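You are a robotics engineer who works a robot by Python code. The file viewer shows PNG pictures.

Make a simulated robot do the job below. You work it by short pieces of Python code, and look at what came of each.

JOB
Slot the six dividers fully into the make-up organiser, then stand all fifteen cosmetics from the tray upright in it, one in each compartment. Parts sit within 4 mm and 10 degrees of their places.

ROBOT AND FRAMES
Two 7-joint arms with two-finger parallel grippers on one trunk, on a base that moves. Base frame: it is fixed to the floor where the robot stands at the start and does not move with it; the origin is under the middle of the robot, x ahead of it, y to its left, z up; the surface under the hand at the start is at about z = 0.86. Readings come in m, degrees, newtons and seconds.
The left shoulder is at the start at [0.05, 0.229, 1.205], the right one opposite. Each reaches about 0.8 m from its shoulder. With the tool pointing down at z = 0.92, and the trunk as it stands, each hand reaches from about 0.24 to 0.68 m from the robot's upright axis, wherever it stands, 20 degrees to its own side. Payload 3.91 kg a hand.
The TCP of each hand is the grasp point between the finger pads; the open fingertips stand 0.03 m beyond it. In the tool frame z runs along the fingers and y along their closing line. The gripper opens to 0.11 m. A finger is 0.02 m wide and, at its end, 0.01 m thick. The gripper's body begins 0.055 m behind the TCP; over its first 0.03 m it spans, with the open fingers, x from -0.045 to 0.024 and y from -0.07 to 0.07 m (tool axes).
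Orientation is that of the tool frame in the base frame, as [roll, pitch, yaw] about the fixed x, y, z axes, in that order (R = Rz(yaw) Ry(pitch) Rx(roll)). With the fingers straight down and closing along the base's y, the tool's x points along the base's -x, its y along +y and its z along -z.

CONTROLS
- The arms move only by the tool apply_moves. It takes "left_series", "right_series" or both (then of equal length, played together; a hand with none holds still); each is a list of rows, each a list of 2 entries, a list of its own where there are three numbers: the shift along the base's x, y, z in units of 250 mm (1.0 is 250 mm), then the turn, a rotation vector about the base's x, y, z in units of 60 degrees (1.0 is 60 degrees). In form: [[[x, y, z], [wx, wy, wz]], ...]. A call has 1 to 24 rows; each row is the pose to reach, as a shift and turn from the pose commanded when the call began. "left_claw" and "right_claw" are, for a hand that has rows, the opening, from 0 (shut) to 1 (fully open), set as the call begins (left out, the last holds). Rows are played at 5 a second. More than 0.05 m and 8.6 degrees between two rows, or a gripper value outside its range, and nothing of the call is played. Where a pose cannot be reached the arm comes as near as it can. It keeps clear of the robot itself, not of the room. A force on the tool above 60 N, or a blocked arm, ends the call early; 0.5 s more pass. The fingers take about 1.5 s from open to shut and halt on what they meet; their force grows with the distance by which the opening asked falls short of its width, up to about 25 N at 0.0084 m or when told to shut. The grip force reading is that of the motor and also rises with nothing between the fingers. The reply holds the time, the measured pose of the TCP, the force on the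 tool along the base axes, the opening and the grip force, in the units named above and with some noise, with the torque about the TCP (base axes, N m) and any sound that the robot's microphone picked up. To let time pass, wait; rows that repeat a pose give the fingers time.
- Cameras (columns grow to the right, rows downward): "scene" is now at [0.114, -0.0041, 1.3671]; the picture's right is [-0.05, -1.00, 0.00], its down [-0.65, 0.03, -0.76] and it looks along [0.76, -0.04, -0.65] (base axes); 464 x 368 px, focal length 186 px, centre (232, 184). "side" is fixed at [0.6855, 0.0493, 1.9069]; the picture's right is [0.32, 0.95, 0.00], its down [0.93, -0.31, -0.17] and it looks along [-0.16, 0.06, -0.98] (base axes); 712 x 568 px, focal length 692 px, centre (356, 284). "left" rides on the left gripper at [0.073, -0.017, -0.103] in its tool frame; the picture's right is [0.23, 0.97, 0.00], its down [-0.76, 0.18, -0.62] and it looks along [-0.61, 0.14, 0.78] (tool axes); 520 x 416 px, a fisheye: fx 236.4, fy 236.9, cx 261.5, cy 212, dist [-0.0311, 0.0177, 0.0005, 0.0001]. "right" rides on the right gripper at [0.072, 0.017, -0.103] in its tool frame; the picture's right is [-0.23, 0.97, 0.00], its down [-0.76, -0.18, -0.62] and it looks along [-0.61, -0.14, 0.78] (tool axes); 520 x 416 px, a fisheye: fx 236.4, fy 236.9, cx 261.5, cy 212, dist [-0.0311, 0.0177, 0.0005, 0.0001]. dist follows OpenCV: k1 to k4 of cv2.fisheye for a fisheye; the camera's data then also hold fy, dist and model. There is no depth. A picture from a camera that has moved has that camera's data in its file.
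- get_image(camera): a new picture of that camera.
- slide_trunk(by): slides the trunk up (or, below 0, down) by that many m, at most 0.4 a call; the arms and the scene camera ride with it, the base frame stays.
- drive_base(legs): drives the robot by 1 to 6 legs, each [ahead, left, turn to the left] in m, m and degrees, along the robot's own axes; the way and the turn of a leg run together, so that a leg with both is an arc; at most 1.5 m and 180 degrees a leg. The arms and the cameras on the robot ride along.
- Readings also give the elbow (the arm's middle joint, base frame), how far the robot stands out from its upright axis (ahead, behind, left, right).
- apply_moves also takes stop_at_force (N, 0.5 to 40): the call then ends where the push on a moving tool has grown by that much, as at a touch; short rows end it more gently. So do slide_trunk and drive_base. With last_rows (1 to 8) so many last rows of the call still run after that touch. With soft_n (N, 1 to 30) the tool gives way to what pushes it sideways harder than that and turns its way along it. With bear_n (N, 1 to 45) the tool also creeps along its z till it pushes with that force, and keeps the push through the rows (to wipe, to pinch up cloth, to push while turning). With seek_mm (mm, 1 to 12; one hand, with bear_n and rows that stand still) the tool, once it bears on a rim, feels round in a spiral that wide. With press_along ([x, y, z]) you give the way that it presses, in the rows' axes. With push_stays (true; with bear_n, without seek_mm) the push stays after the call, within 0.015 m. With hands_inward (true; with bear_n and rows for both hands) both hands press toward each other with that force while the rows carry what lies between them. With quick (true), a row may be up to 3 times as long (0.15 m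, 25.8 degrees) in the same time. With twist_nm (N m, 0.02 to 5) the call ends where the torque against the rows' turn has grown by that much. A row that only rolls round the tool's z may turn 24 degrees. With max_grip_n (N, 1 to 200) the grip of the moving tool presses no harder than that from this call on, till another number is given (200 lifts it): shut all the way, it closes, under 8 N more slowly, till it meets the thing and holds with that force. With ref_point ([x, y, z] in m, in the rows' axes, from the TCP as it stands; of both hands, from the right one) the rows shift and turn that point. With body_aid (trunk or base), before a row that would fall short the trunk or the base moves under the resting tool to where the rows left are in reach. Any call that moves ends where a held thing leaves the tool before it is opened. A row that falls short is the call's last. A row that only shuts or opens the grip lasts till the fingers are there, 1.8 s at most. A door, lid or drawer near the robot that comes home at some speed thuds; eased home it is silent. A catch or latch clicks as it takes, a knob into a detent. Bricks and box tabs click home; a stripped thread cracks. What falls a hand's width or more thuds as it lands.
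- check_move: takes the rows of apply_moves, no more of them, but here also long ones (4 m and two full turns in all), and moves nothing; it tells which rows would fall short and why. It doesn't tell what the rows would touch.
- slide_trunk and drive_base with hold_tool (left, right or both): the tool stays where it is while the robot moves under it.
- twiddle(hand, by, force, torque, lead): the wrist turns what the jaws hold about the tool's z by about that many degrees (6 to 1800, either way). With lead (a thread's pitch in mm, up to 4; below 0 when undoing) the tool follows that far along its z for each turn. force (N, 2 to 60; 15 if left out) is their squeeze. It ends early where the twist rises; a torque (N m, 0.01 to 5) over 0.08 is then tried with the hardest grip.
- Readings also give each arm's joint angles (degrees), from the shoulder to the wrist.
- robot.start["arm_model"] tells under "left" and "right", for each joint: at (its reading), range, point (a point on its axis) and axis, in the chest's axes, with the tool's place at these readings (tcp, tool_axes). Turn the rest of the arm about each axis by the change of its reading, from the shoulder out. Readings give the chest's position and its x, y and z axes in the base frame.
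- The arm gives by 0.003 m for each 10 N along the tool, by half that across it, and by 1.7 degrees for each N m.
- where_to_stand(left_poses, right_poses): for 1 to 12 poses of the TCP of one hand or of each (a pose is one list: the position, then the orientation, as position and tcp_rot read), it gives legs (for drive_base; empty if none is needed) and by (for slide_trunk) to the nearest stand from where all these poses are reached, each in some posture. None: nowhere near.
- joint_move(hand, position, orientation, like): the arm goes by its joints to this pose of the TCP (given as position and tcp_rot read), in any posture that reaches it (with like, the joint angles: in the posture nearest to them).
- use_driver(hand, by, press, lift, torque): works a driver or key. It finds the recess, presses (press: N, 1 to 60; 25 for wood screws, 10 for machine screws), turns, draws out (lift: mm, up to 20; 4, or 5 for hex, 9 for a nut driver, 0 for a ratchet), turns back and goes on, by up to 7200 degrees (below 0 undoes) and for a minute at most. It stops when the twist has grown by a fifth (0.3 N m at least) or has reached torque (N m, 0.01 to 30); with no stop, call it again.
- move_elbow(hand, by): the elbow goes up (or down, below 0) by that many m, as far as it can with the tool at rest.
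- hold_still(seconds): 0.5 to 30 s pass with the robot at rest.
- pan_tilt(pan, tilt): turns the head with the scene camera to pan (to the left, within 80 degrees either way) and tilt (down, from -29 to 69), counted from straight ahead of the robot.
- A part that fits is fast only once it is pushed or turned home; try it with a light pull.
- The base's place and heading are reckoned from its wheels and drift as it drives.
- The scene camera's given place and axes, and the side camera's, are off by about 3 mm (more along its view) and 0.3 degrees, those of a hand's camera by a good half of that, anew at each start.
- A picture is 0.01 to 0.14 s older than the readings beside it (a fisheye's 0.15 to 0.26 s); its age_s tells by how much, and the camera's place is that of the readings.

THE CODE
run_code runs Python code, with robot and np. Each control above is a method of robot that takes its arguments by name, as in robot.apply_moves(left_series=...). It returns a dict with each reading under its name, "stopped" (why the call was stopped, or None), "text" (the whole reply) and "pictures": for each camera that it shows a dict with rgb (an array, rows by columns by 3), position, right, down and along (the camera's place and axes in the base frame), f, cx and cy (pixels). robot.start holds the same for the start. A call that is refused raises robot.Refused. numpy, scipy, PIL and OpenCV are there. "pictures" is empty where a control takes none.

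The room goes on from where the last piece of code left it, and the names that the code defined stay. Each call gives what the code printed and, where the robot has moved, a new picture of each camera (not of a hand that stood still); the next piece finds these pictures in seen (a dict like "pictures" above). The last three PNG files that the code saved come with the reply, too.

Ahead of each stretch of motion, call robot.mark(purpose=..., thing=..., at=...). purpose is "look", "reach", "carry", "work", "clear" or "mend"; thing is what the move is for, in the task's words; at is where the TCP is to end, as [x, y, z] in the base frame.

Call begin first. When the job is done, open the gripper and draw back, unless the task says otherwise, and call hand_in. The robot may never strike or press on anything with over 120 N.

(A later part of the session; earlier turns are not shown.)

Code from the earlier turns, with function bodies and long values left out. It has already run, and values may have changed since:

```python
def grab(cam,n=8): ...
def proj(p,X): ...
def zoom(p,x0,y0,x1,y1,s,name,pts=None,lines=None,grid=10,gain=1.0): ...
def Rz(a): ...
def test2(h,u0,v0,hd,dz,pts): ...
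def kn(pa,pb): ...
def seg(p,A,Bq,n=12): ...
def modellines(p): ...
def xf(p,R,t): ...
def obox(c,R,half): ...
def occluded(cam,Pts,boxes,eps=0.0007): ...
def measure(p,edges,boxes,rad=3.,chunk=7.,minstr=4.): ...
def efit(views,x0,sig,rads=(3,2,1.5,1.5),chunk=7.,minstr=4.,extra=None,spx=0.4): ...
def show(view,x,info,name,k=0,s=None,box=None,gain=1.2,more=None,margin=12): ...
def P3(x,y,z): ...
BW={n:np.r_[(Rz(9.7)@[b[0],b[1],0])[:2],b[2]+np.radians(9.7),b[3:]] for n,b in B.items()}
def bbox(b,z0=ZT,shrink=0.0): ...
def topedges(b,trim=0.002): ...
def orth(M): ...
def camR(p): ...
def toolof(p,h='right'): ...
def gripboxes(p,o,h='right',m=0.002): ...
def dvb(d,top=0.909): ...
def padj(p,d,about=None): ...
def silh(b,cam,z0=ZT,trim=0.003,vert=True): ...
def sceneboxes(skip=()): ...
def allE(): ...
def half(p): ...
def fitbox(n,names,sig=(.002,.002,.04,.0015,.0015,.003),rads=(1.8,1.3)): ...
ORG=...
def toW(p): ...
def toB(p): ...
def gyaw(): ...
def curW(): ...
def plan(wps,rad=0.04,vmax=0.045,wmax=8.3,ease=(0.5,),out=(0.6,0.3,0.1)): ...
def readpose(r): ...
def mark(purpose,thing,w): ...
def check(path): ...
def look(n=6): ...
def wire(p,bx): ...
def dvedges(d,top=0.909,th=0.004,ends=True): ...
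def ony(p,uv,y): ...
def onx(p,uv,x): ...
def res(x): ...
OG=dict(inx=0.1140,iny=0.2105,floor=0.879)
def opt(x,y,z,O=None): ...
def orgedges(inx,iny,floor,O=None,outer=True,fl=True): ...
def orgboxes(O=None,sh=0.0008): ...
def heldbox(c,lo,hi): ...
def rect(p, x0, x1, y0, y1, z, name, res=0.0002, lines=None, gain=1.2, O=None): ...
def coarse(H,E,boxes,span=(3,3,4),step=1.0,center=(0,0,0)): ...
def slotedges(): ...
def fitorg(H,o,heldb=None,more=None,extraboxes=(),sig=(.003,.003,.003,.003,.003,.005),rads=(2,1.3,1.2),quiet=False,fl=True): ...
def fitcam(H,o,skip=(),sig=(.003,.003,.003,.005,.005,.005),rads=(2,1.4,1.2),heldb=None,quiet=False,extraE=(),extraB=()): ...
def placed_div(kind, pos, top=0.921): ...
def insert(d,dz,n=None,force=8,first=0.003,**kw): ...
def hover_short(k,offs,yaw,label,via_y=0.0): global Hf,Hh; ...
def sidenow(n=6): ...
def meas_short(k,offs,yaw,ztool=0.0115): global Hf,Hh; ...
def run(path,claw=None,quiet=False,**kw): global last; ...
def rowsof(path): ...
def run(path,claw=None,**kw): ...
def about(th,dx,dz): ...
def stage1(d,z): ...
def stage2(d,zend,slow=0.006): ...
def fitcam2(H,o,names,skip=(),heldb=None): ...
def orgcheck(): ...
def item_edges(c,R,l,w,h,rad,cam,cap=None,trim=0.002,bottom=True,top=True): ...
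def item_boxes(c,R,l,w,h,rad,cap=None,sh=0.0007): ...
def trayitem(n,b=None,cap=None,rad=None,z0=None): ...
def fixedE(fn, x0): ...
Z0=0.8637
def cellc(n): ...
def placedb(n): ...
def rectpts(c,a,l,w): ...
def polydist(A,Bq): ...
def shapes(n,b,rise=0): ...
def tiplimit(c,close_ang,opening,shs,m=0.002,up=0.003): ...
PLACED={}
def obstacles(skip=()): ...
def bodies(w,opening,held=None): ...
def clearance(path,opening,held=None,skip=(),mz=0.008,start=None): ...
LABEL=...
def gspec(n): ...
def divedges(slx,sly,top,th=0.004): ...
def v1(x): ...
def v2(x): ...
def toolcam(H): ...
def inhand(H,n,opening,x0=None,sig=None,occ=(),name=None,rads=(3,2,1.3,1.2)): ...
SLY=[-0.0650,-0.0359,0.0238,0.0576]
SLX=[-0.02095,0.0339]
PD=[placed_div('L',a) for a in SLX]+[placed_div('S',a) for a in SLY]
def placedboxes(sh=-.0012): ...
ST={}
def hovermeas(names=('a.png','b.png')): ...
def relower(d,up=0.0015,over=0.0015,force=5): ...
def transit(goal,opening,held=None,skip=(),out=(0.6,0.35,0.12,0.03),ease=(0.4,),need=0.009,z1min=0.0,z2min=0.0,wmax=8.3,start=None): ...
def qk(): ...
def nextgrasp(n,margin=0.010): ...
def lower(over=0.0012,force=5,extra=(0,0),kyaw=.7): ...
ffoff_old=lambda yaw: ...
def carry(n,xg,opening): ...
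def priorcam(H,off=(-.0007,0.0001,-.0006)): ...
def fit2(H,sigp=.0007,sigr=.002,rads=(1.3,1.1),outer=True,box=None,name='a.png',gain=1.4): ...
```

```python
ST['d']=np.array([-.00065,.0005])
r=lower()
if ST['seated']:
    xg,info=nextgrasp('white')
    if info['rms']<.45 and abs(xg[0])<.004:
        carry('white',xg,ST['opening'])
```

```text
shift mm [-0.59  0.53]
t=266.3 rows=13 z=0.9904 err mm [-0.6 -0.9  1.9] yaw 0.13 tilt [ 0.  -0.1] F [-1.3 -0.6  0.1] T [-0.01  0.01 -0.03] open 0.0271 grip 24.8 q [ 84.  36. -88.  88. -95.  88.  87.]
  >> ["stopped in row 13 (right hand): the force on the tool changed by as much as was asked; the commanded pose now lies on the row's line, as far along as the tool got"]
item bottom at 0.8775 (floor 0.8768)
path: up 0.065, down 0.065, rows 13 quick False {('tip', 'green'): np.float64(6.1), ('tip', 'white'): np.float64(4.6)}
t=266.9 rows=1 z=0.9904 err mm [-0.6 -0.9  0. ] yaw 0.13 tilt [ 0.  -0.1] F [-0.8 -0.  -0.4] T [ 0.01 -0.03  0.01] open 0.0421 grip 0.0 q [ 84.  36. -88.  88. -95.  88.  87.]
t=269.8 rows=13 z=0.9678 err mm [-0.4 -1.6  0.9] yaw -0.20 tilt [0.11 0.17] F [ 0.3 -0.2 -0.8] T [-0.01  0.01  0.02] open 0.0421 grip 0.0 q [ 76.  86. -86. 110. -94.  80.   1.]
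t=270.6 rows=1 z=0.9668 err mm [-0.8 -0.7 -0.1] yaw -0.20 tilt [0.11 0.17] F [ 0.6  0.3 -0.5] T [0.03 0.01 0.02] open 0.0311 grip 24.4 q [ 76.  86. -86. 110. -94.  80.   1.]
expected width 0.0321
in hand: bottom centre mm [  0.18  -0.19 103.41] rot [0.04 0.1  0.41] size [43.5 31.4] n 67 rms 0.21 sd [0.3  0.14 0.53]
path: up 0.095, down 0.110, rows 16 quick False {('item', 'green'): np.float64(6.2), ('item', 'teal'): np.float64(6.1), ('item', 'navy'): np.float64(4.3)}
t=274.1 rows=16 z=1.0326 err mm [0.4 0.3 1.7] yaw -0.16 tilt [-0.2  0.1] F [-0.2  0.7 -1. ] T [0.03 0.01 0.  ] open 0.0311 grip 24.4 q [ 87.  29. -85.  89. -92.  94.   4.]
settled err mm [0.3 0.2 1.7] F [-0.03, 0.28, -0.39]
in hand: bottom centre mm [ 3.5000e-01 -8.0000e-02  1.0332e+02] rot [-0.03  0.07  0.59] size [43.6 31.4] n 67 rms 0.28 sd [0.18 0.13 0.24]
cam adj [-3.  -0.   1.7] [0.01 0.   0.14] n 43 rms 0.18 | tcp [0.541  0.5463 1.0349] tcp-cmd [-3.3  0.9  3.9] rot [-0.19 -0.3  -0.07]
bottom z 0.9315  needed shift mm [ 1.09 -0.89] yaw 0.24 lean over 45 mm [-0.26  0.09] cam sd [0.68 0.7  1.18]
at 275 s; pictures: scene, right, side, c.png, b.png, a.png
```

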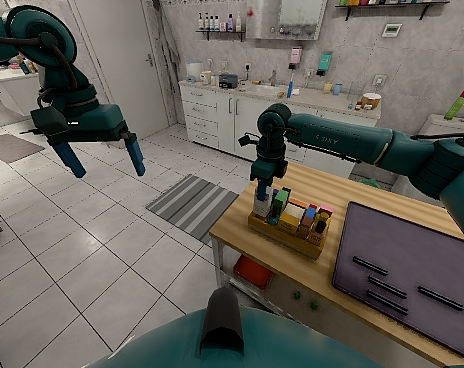

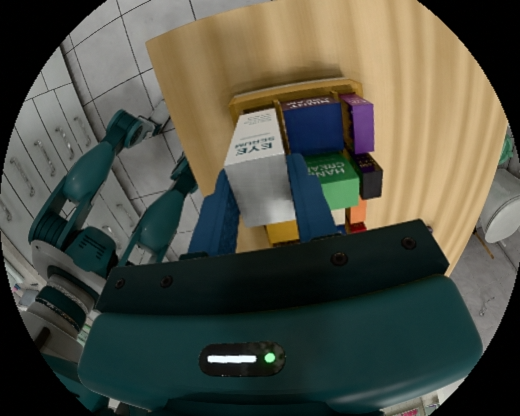

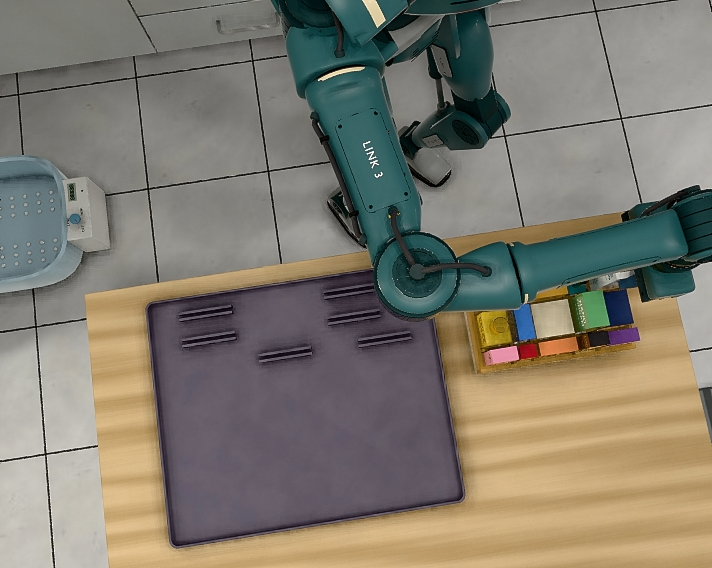

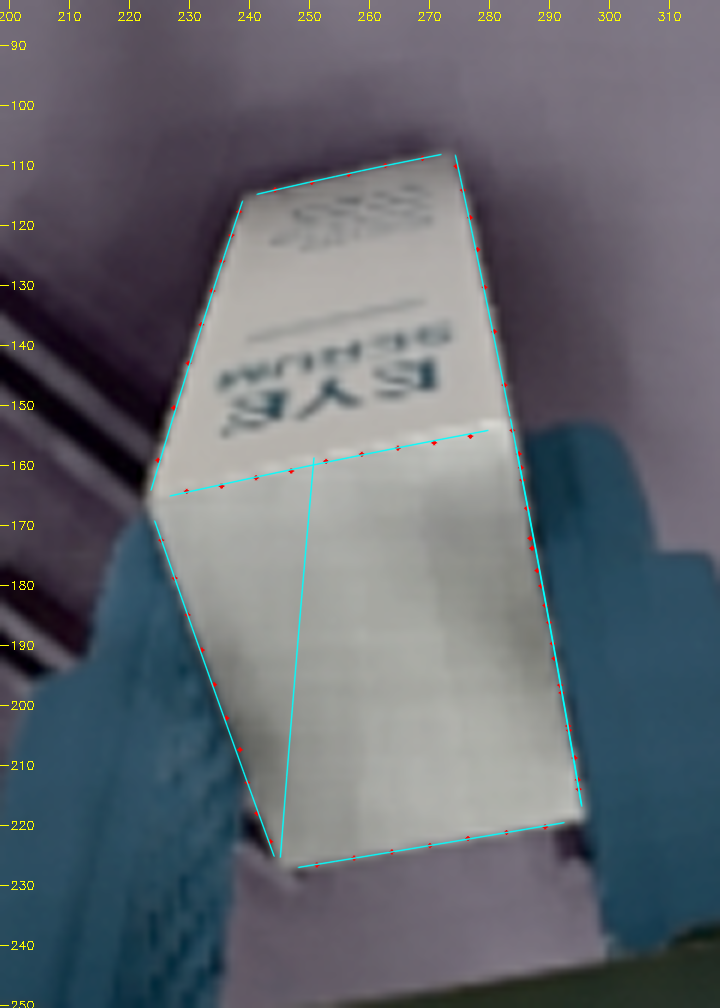

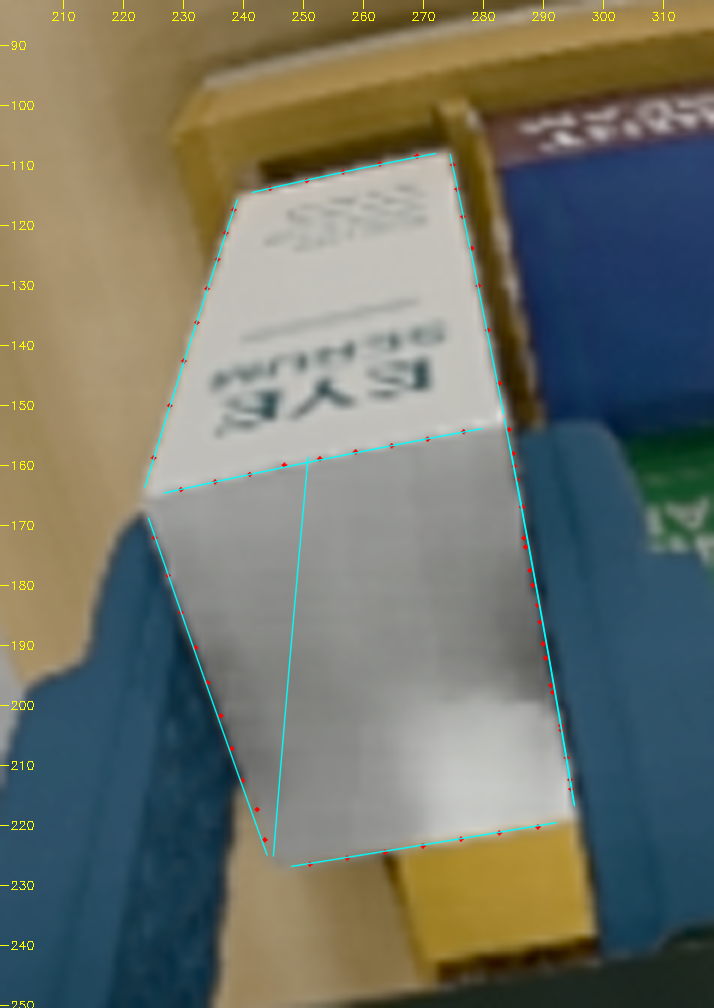

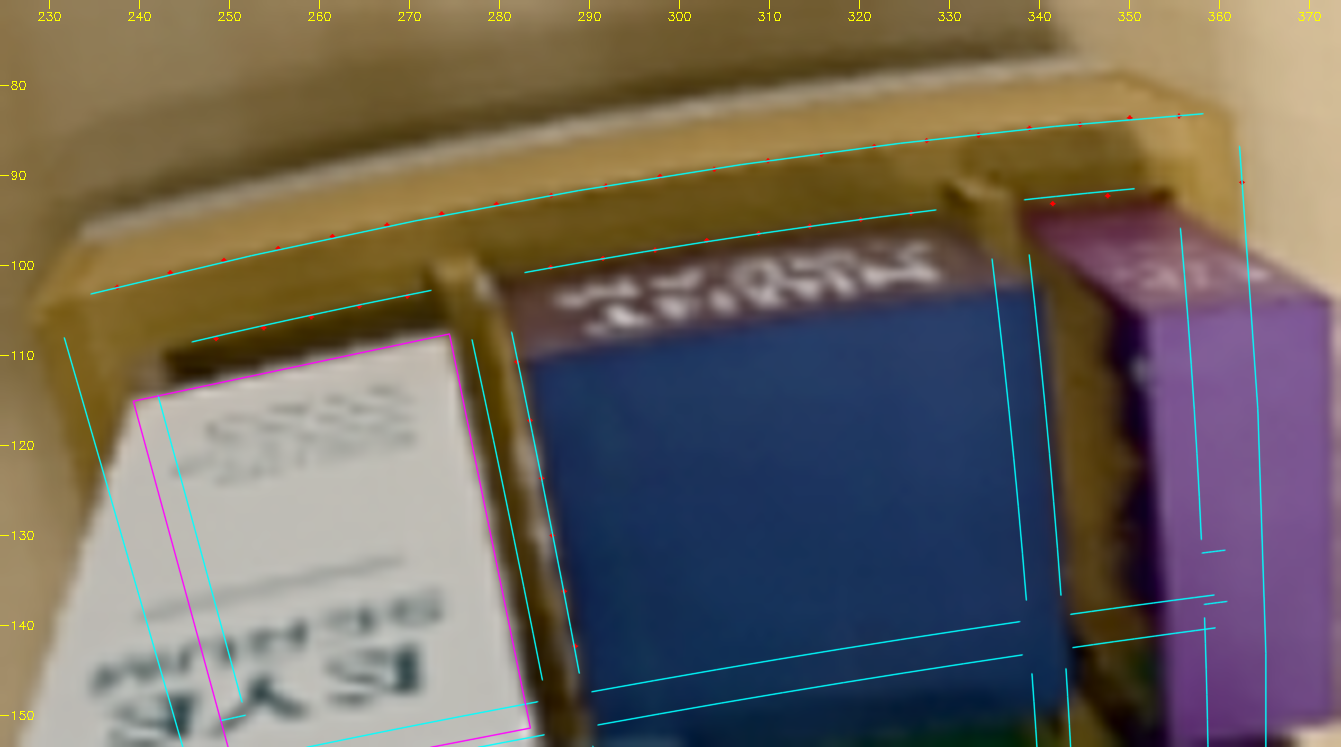

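```python
priorcam.__defaults__=((-.0006,.0001,-.0006),)
d,c=fit2(ST['H'],box=(215,70,390,200),sigp=.0006)
```

```text
adj [-0.59 -0.13 -0.42] [-0.01  0.11  0.08] n 69 rms 0.20 tcp-cmd [-0.9  0.2  0.7] sd [0.37 0.37 0.55]
prior bottom z 0.9287 needed [-1.99 -0.44]
fit bottom z 0.9283 needed [-1.1  -0.27]
at 275 s; pictures: b.png, a.png
```

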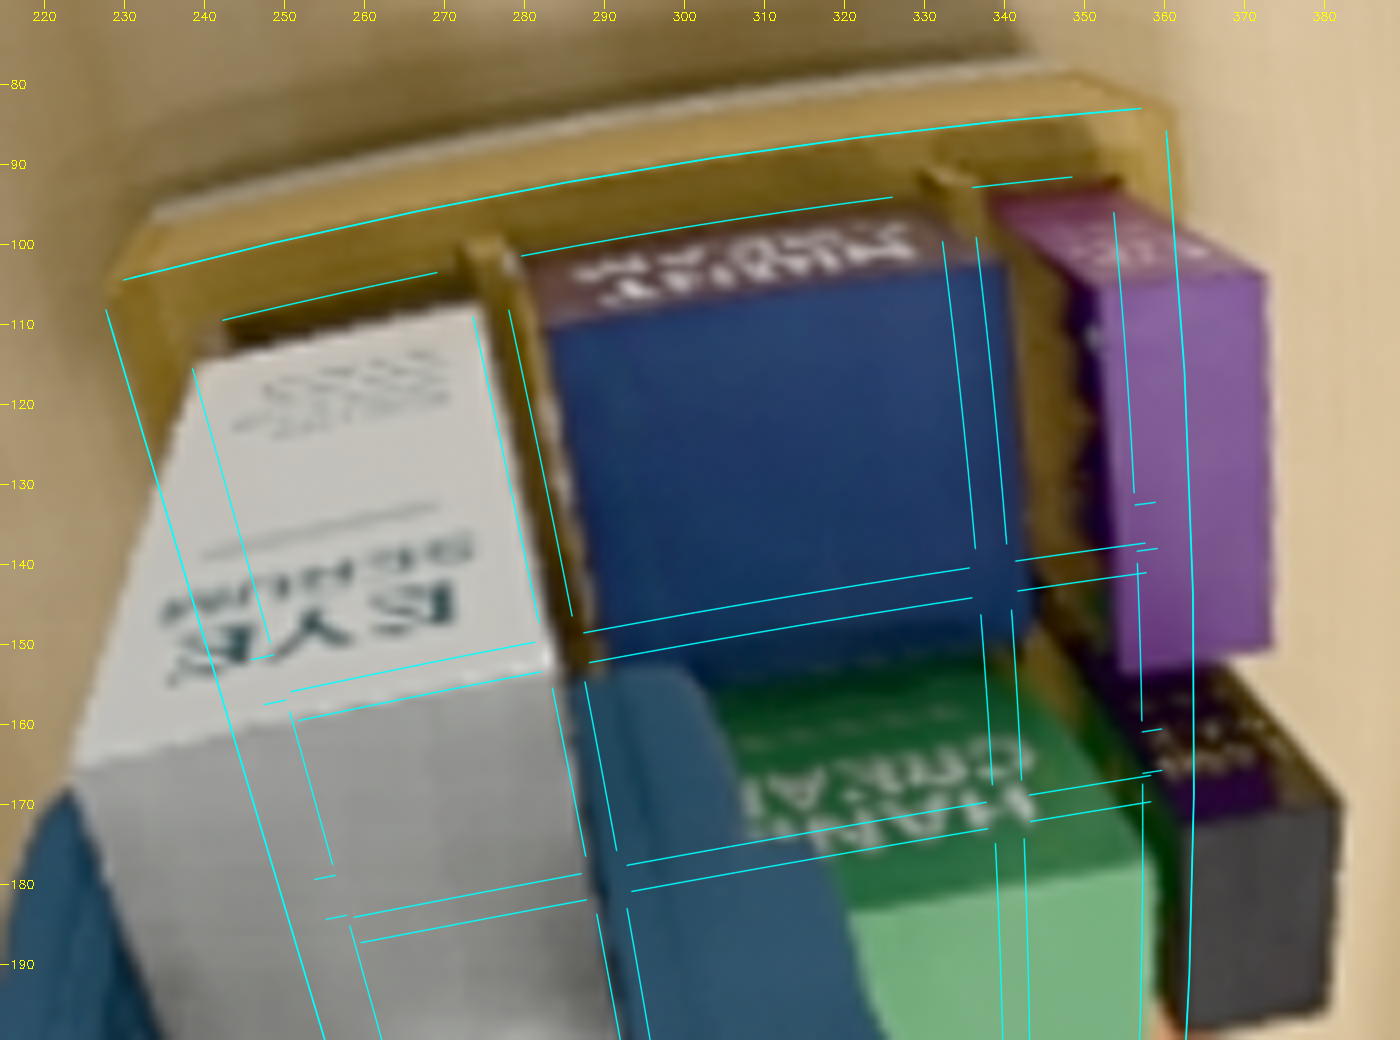

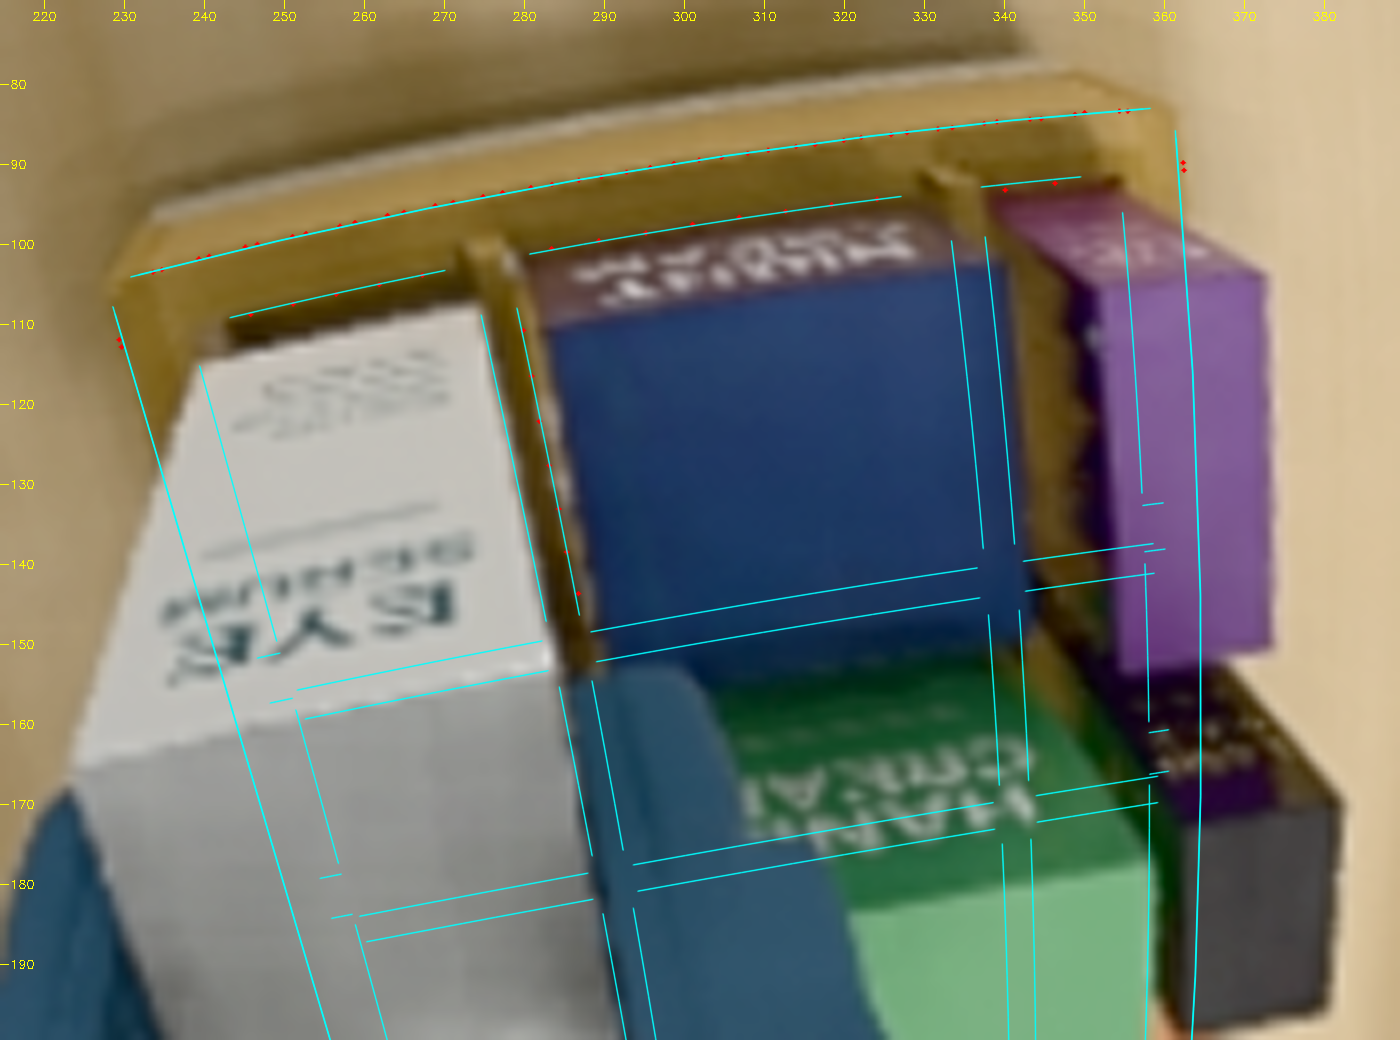

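```python
ST['d']=np.array([-.0010,-.0003]);ST['dyaw']=0.1;ST['lean']=np.zeros(2)
r=lower()
```

```text
shift mm [-0.53  0.02]
t=277.5 rows=13 z=0.9802 err mm [-0.5 -0.8  1.3] yaw 0.27 tilt [-0.2 -0. ] F [-0.4 -1.3  2.6] T [0.01 0.03 0.01] open 0.0311 grip 25.3 q [ 82.  29. -88.  88. -97.  89.   3.]
item bottom at 0.8769 (floor 0.8768)
at 278 s; pictures: scene, right, side
```

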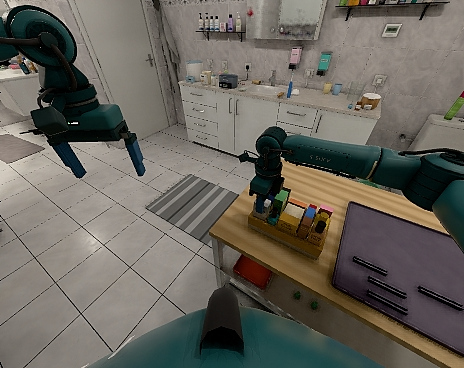

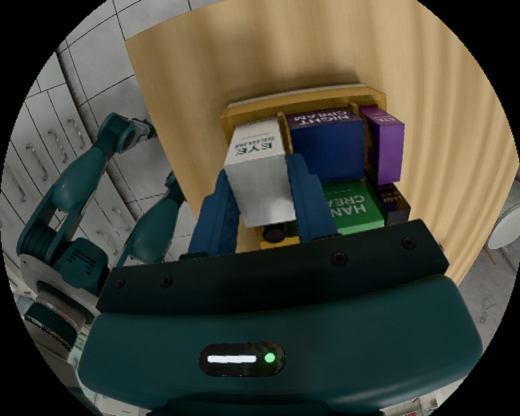

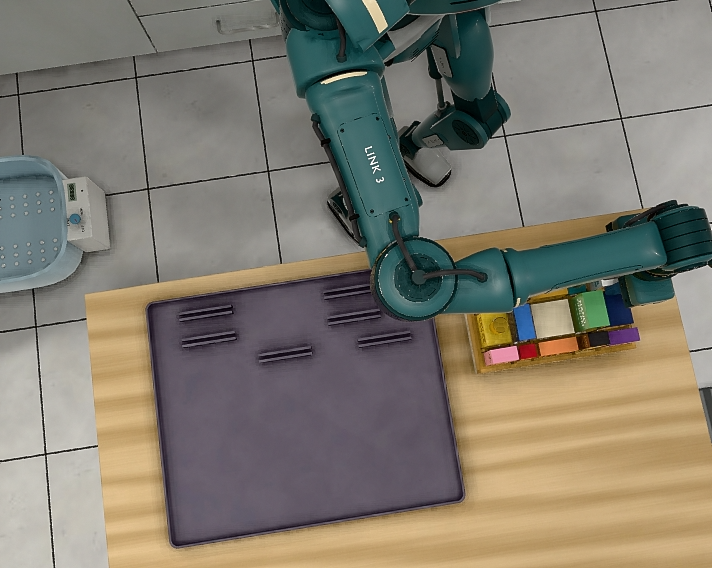

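```python
assert ST['seated'];PLACED['white']=placedb('white')
c0=curW();o=ST['opening']+.0011+.010
e=clearance([c0],o,None,('white',),start=c0,mz=.0015);print({k:round(d*1e3,1) for k,(d,_) in e.items()})
g=np.array([0.50,0.23,1.07,c0[3]])
pa=plan([c0+[0,0,.09,0],g],rad=0.035,ease=(0.35,0.7),out=(0.6,0.3,0.1))
wst=clearance(pa,o,None,());print(len(pa),{k:round(d*1e3,1) for k,(d,_) in wst.items()})
print(check(pa))
assert min([d for d,_ in wst.values()]+[1])>.002
mark('clear',LABEL['white'],g)
r=run([c0],claw=o)
r=run(pa[:3].tolist()+pa[3:].tolist())
```

```text
{}
12 {('tip', 'white'): np.float64(3.8)}
every row is in reach
{'stopped': None, 'text': 'every row is in reach', 'every row is in reach': '', 'pictures': {}}
t=278.4 rows=1 z=0.9790 err mm [-0.7 -0.5  0.1] yaw 0.27 tilt [-0.2 -0. ] F [ 0.4 -0.4  0.2] T [-0.    0.01  0.02] open 0.0421 grip 0.0 q [ 82.  29. -88.  88. -97.  88.   4.]
t=281.3 rows=12 z=1.0687 err mm [-1.6 -0.3 -1.3] yaw 0.27 tilt [-0.1 -0. ] F [-0.  -0.4  0.5] T [0.01 0.   0.04] open 0.0421 grip 0.1 q [ 87.  93. -78. 137. -83.  96. -12.]
at 281 s; pictures: scene, right, side
```

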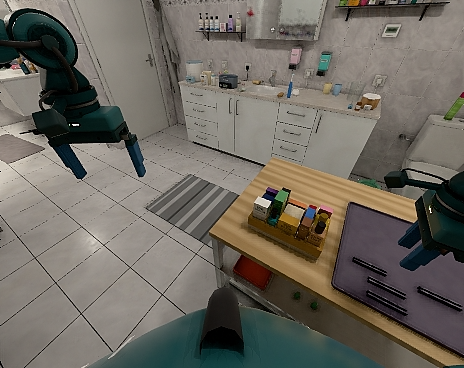

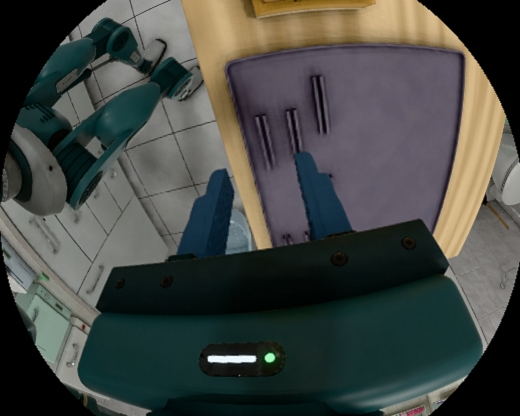

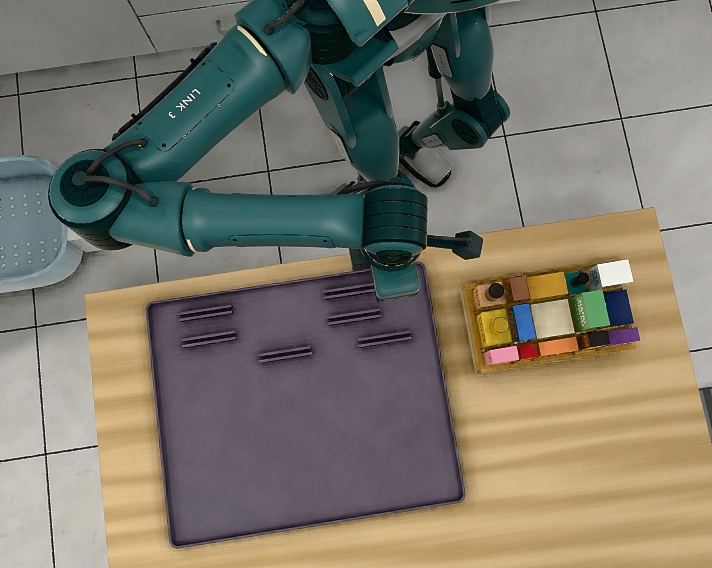

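```python
S=sidenow()
def topline(b):
    R=Rz(np.degrees(b[2]));return np.array([P3(b[0],b[1],b[5])+R@P3(a*b[3]/2,c*b[4]/2,0) for a,c in[(-1,-1),(-1,1),(1,1),(1,-1),(-1,-1)]])
print(len(PLACED))
Ls=[proj(S,topline(b)) for b in PLACED.values()]
zoom(S,450,245,660,390,6,'a.png',lines=[],gain=1.2)
zoom(S,450,245,660,390,6,'b.png',lines=Ls,gain=1.2)
p=grab('scene',8)
zoom(p,235,175,345,275,10,'c.png',lines=[],gain=1.3)
```

```text
15
at 281 s; pictures: a.png, b.png, c.png
```

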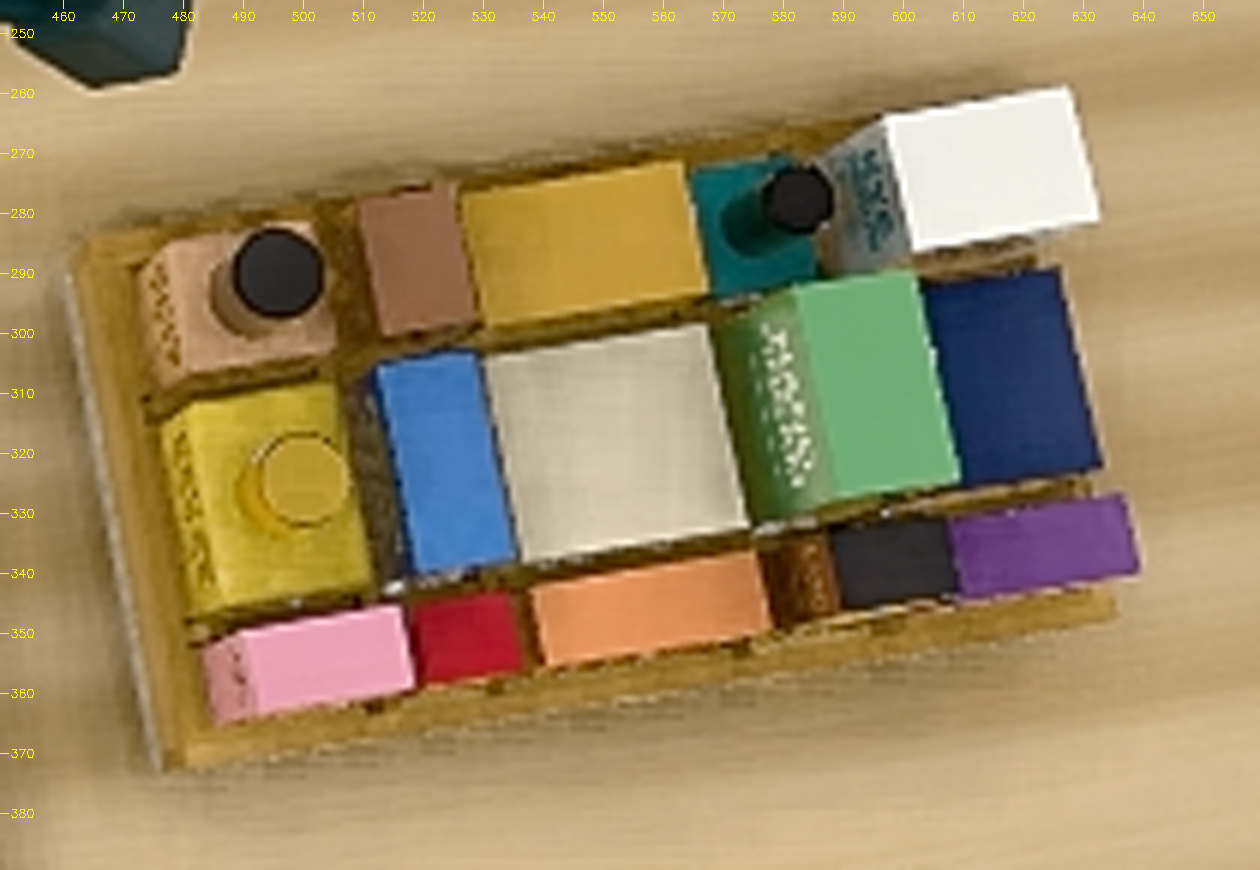

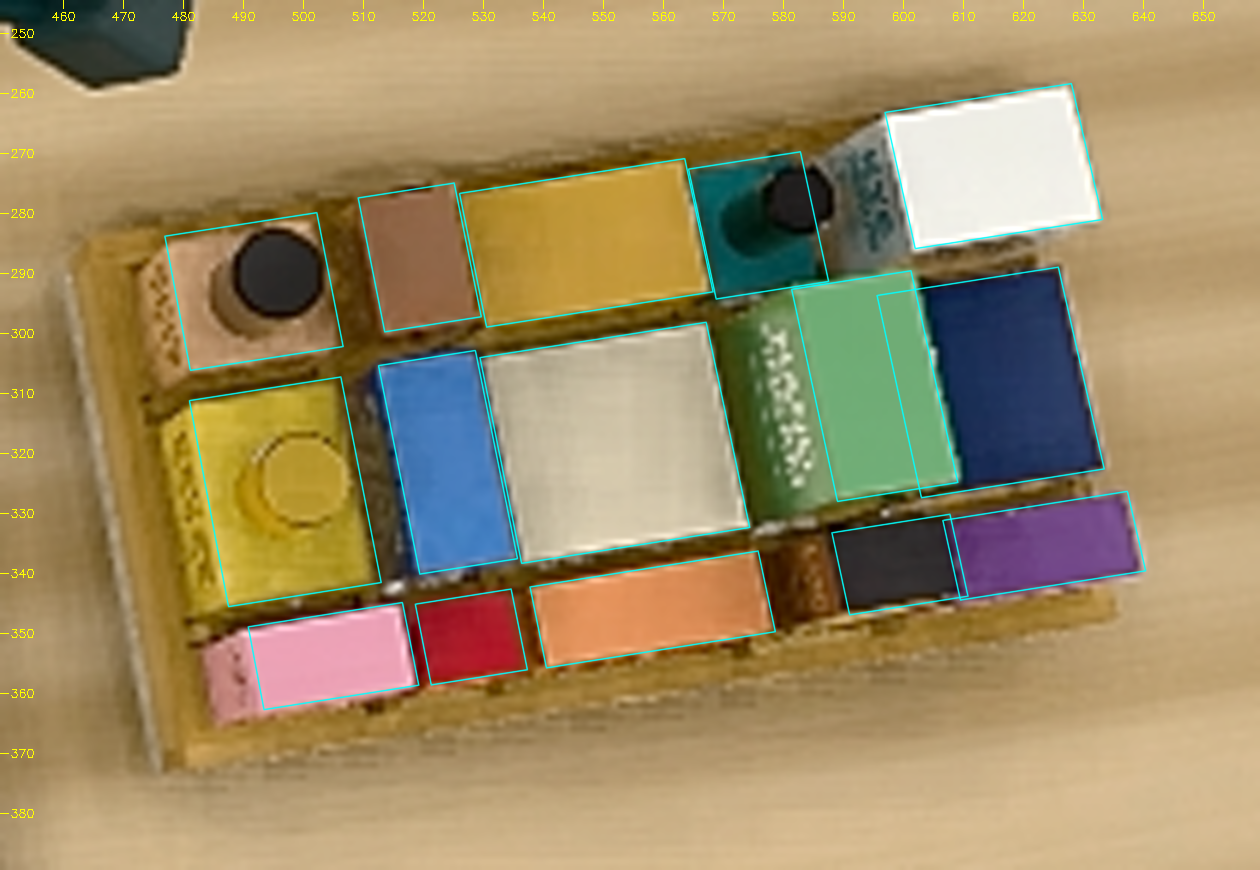

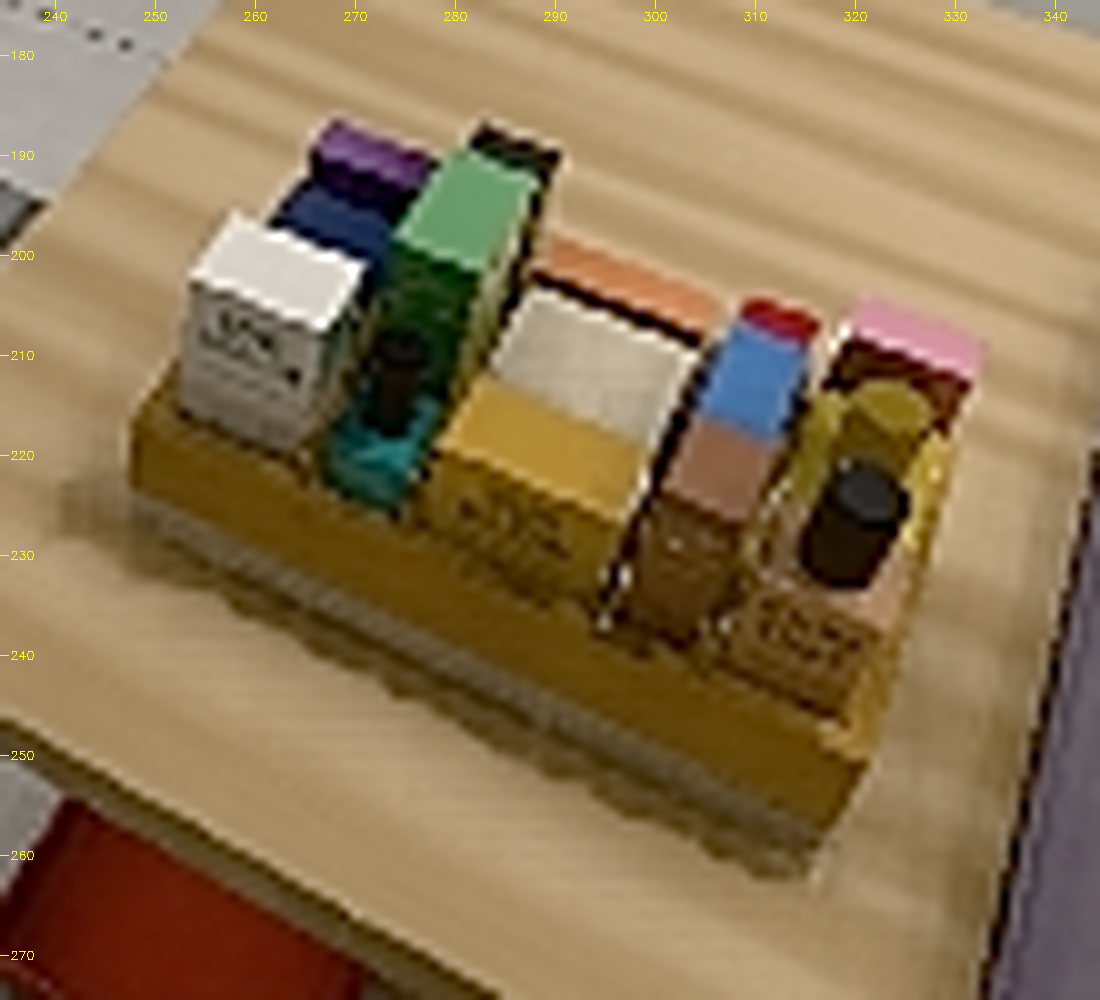

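Request:
hand_in()

```text
Handed in.
```

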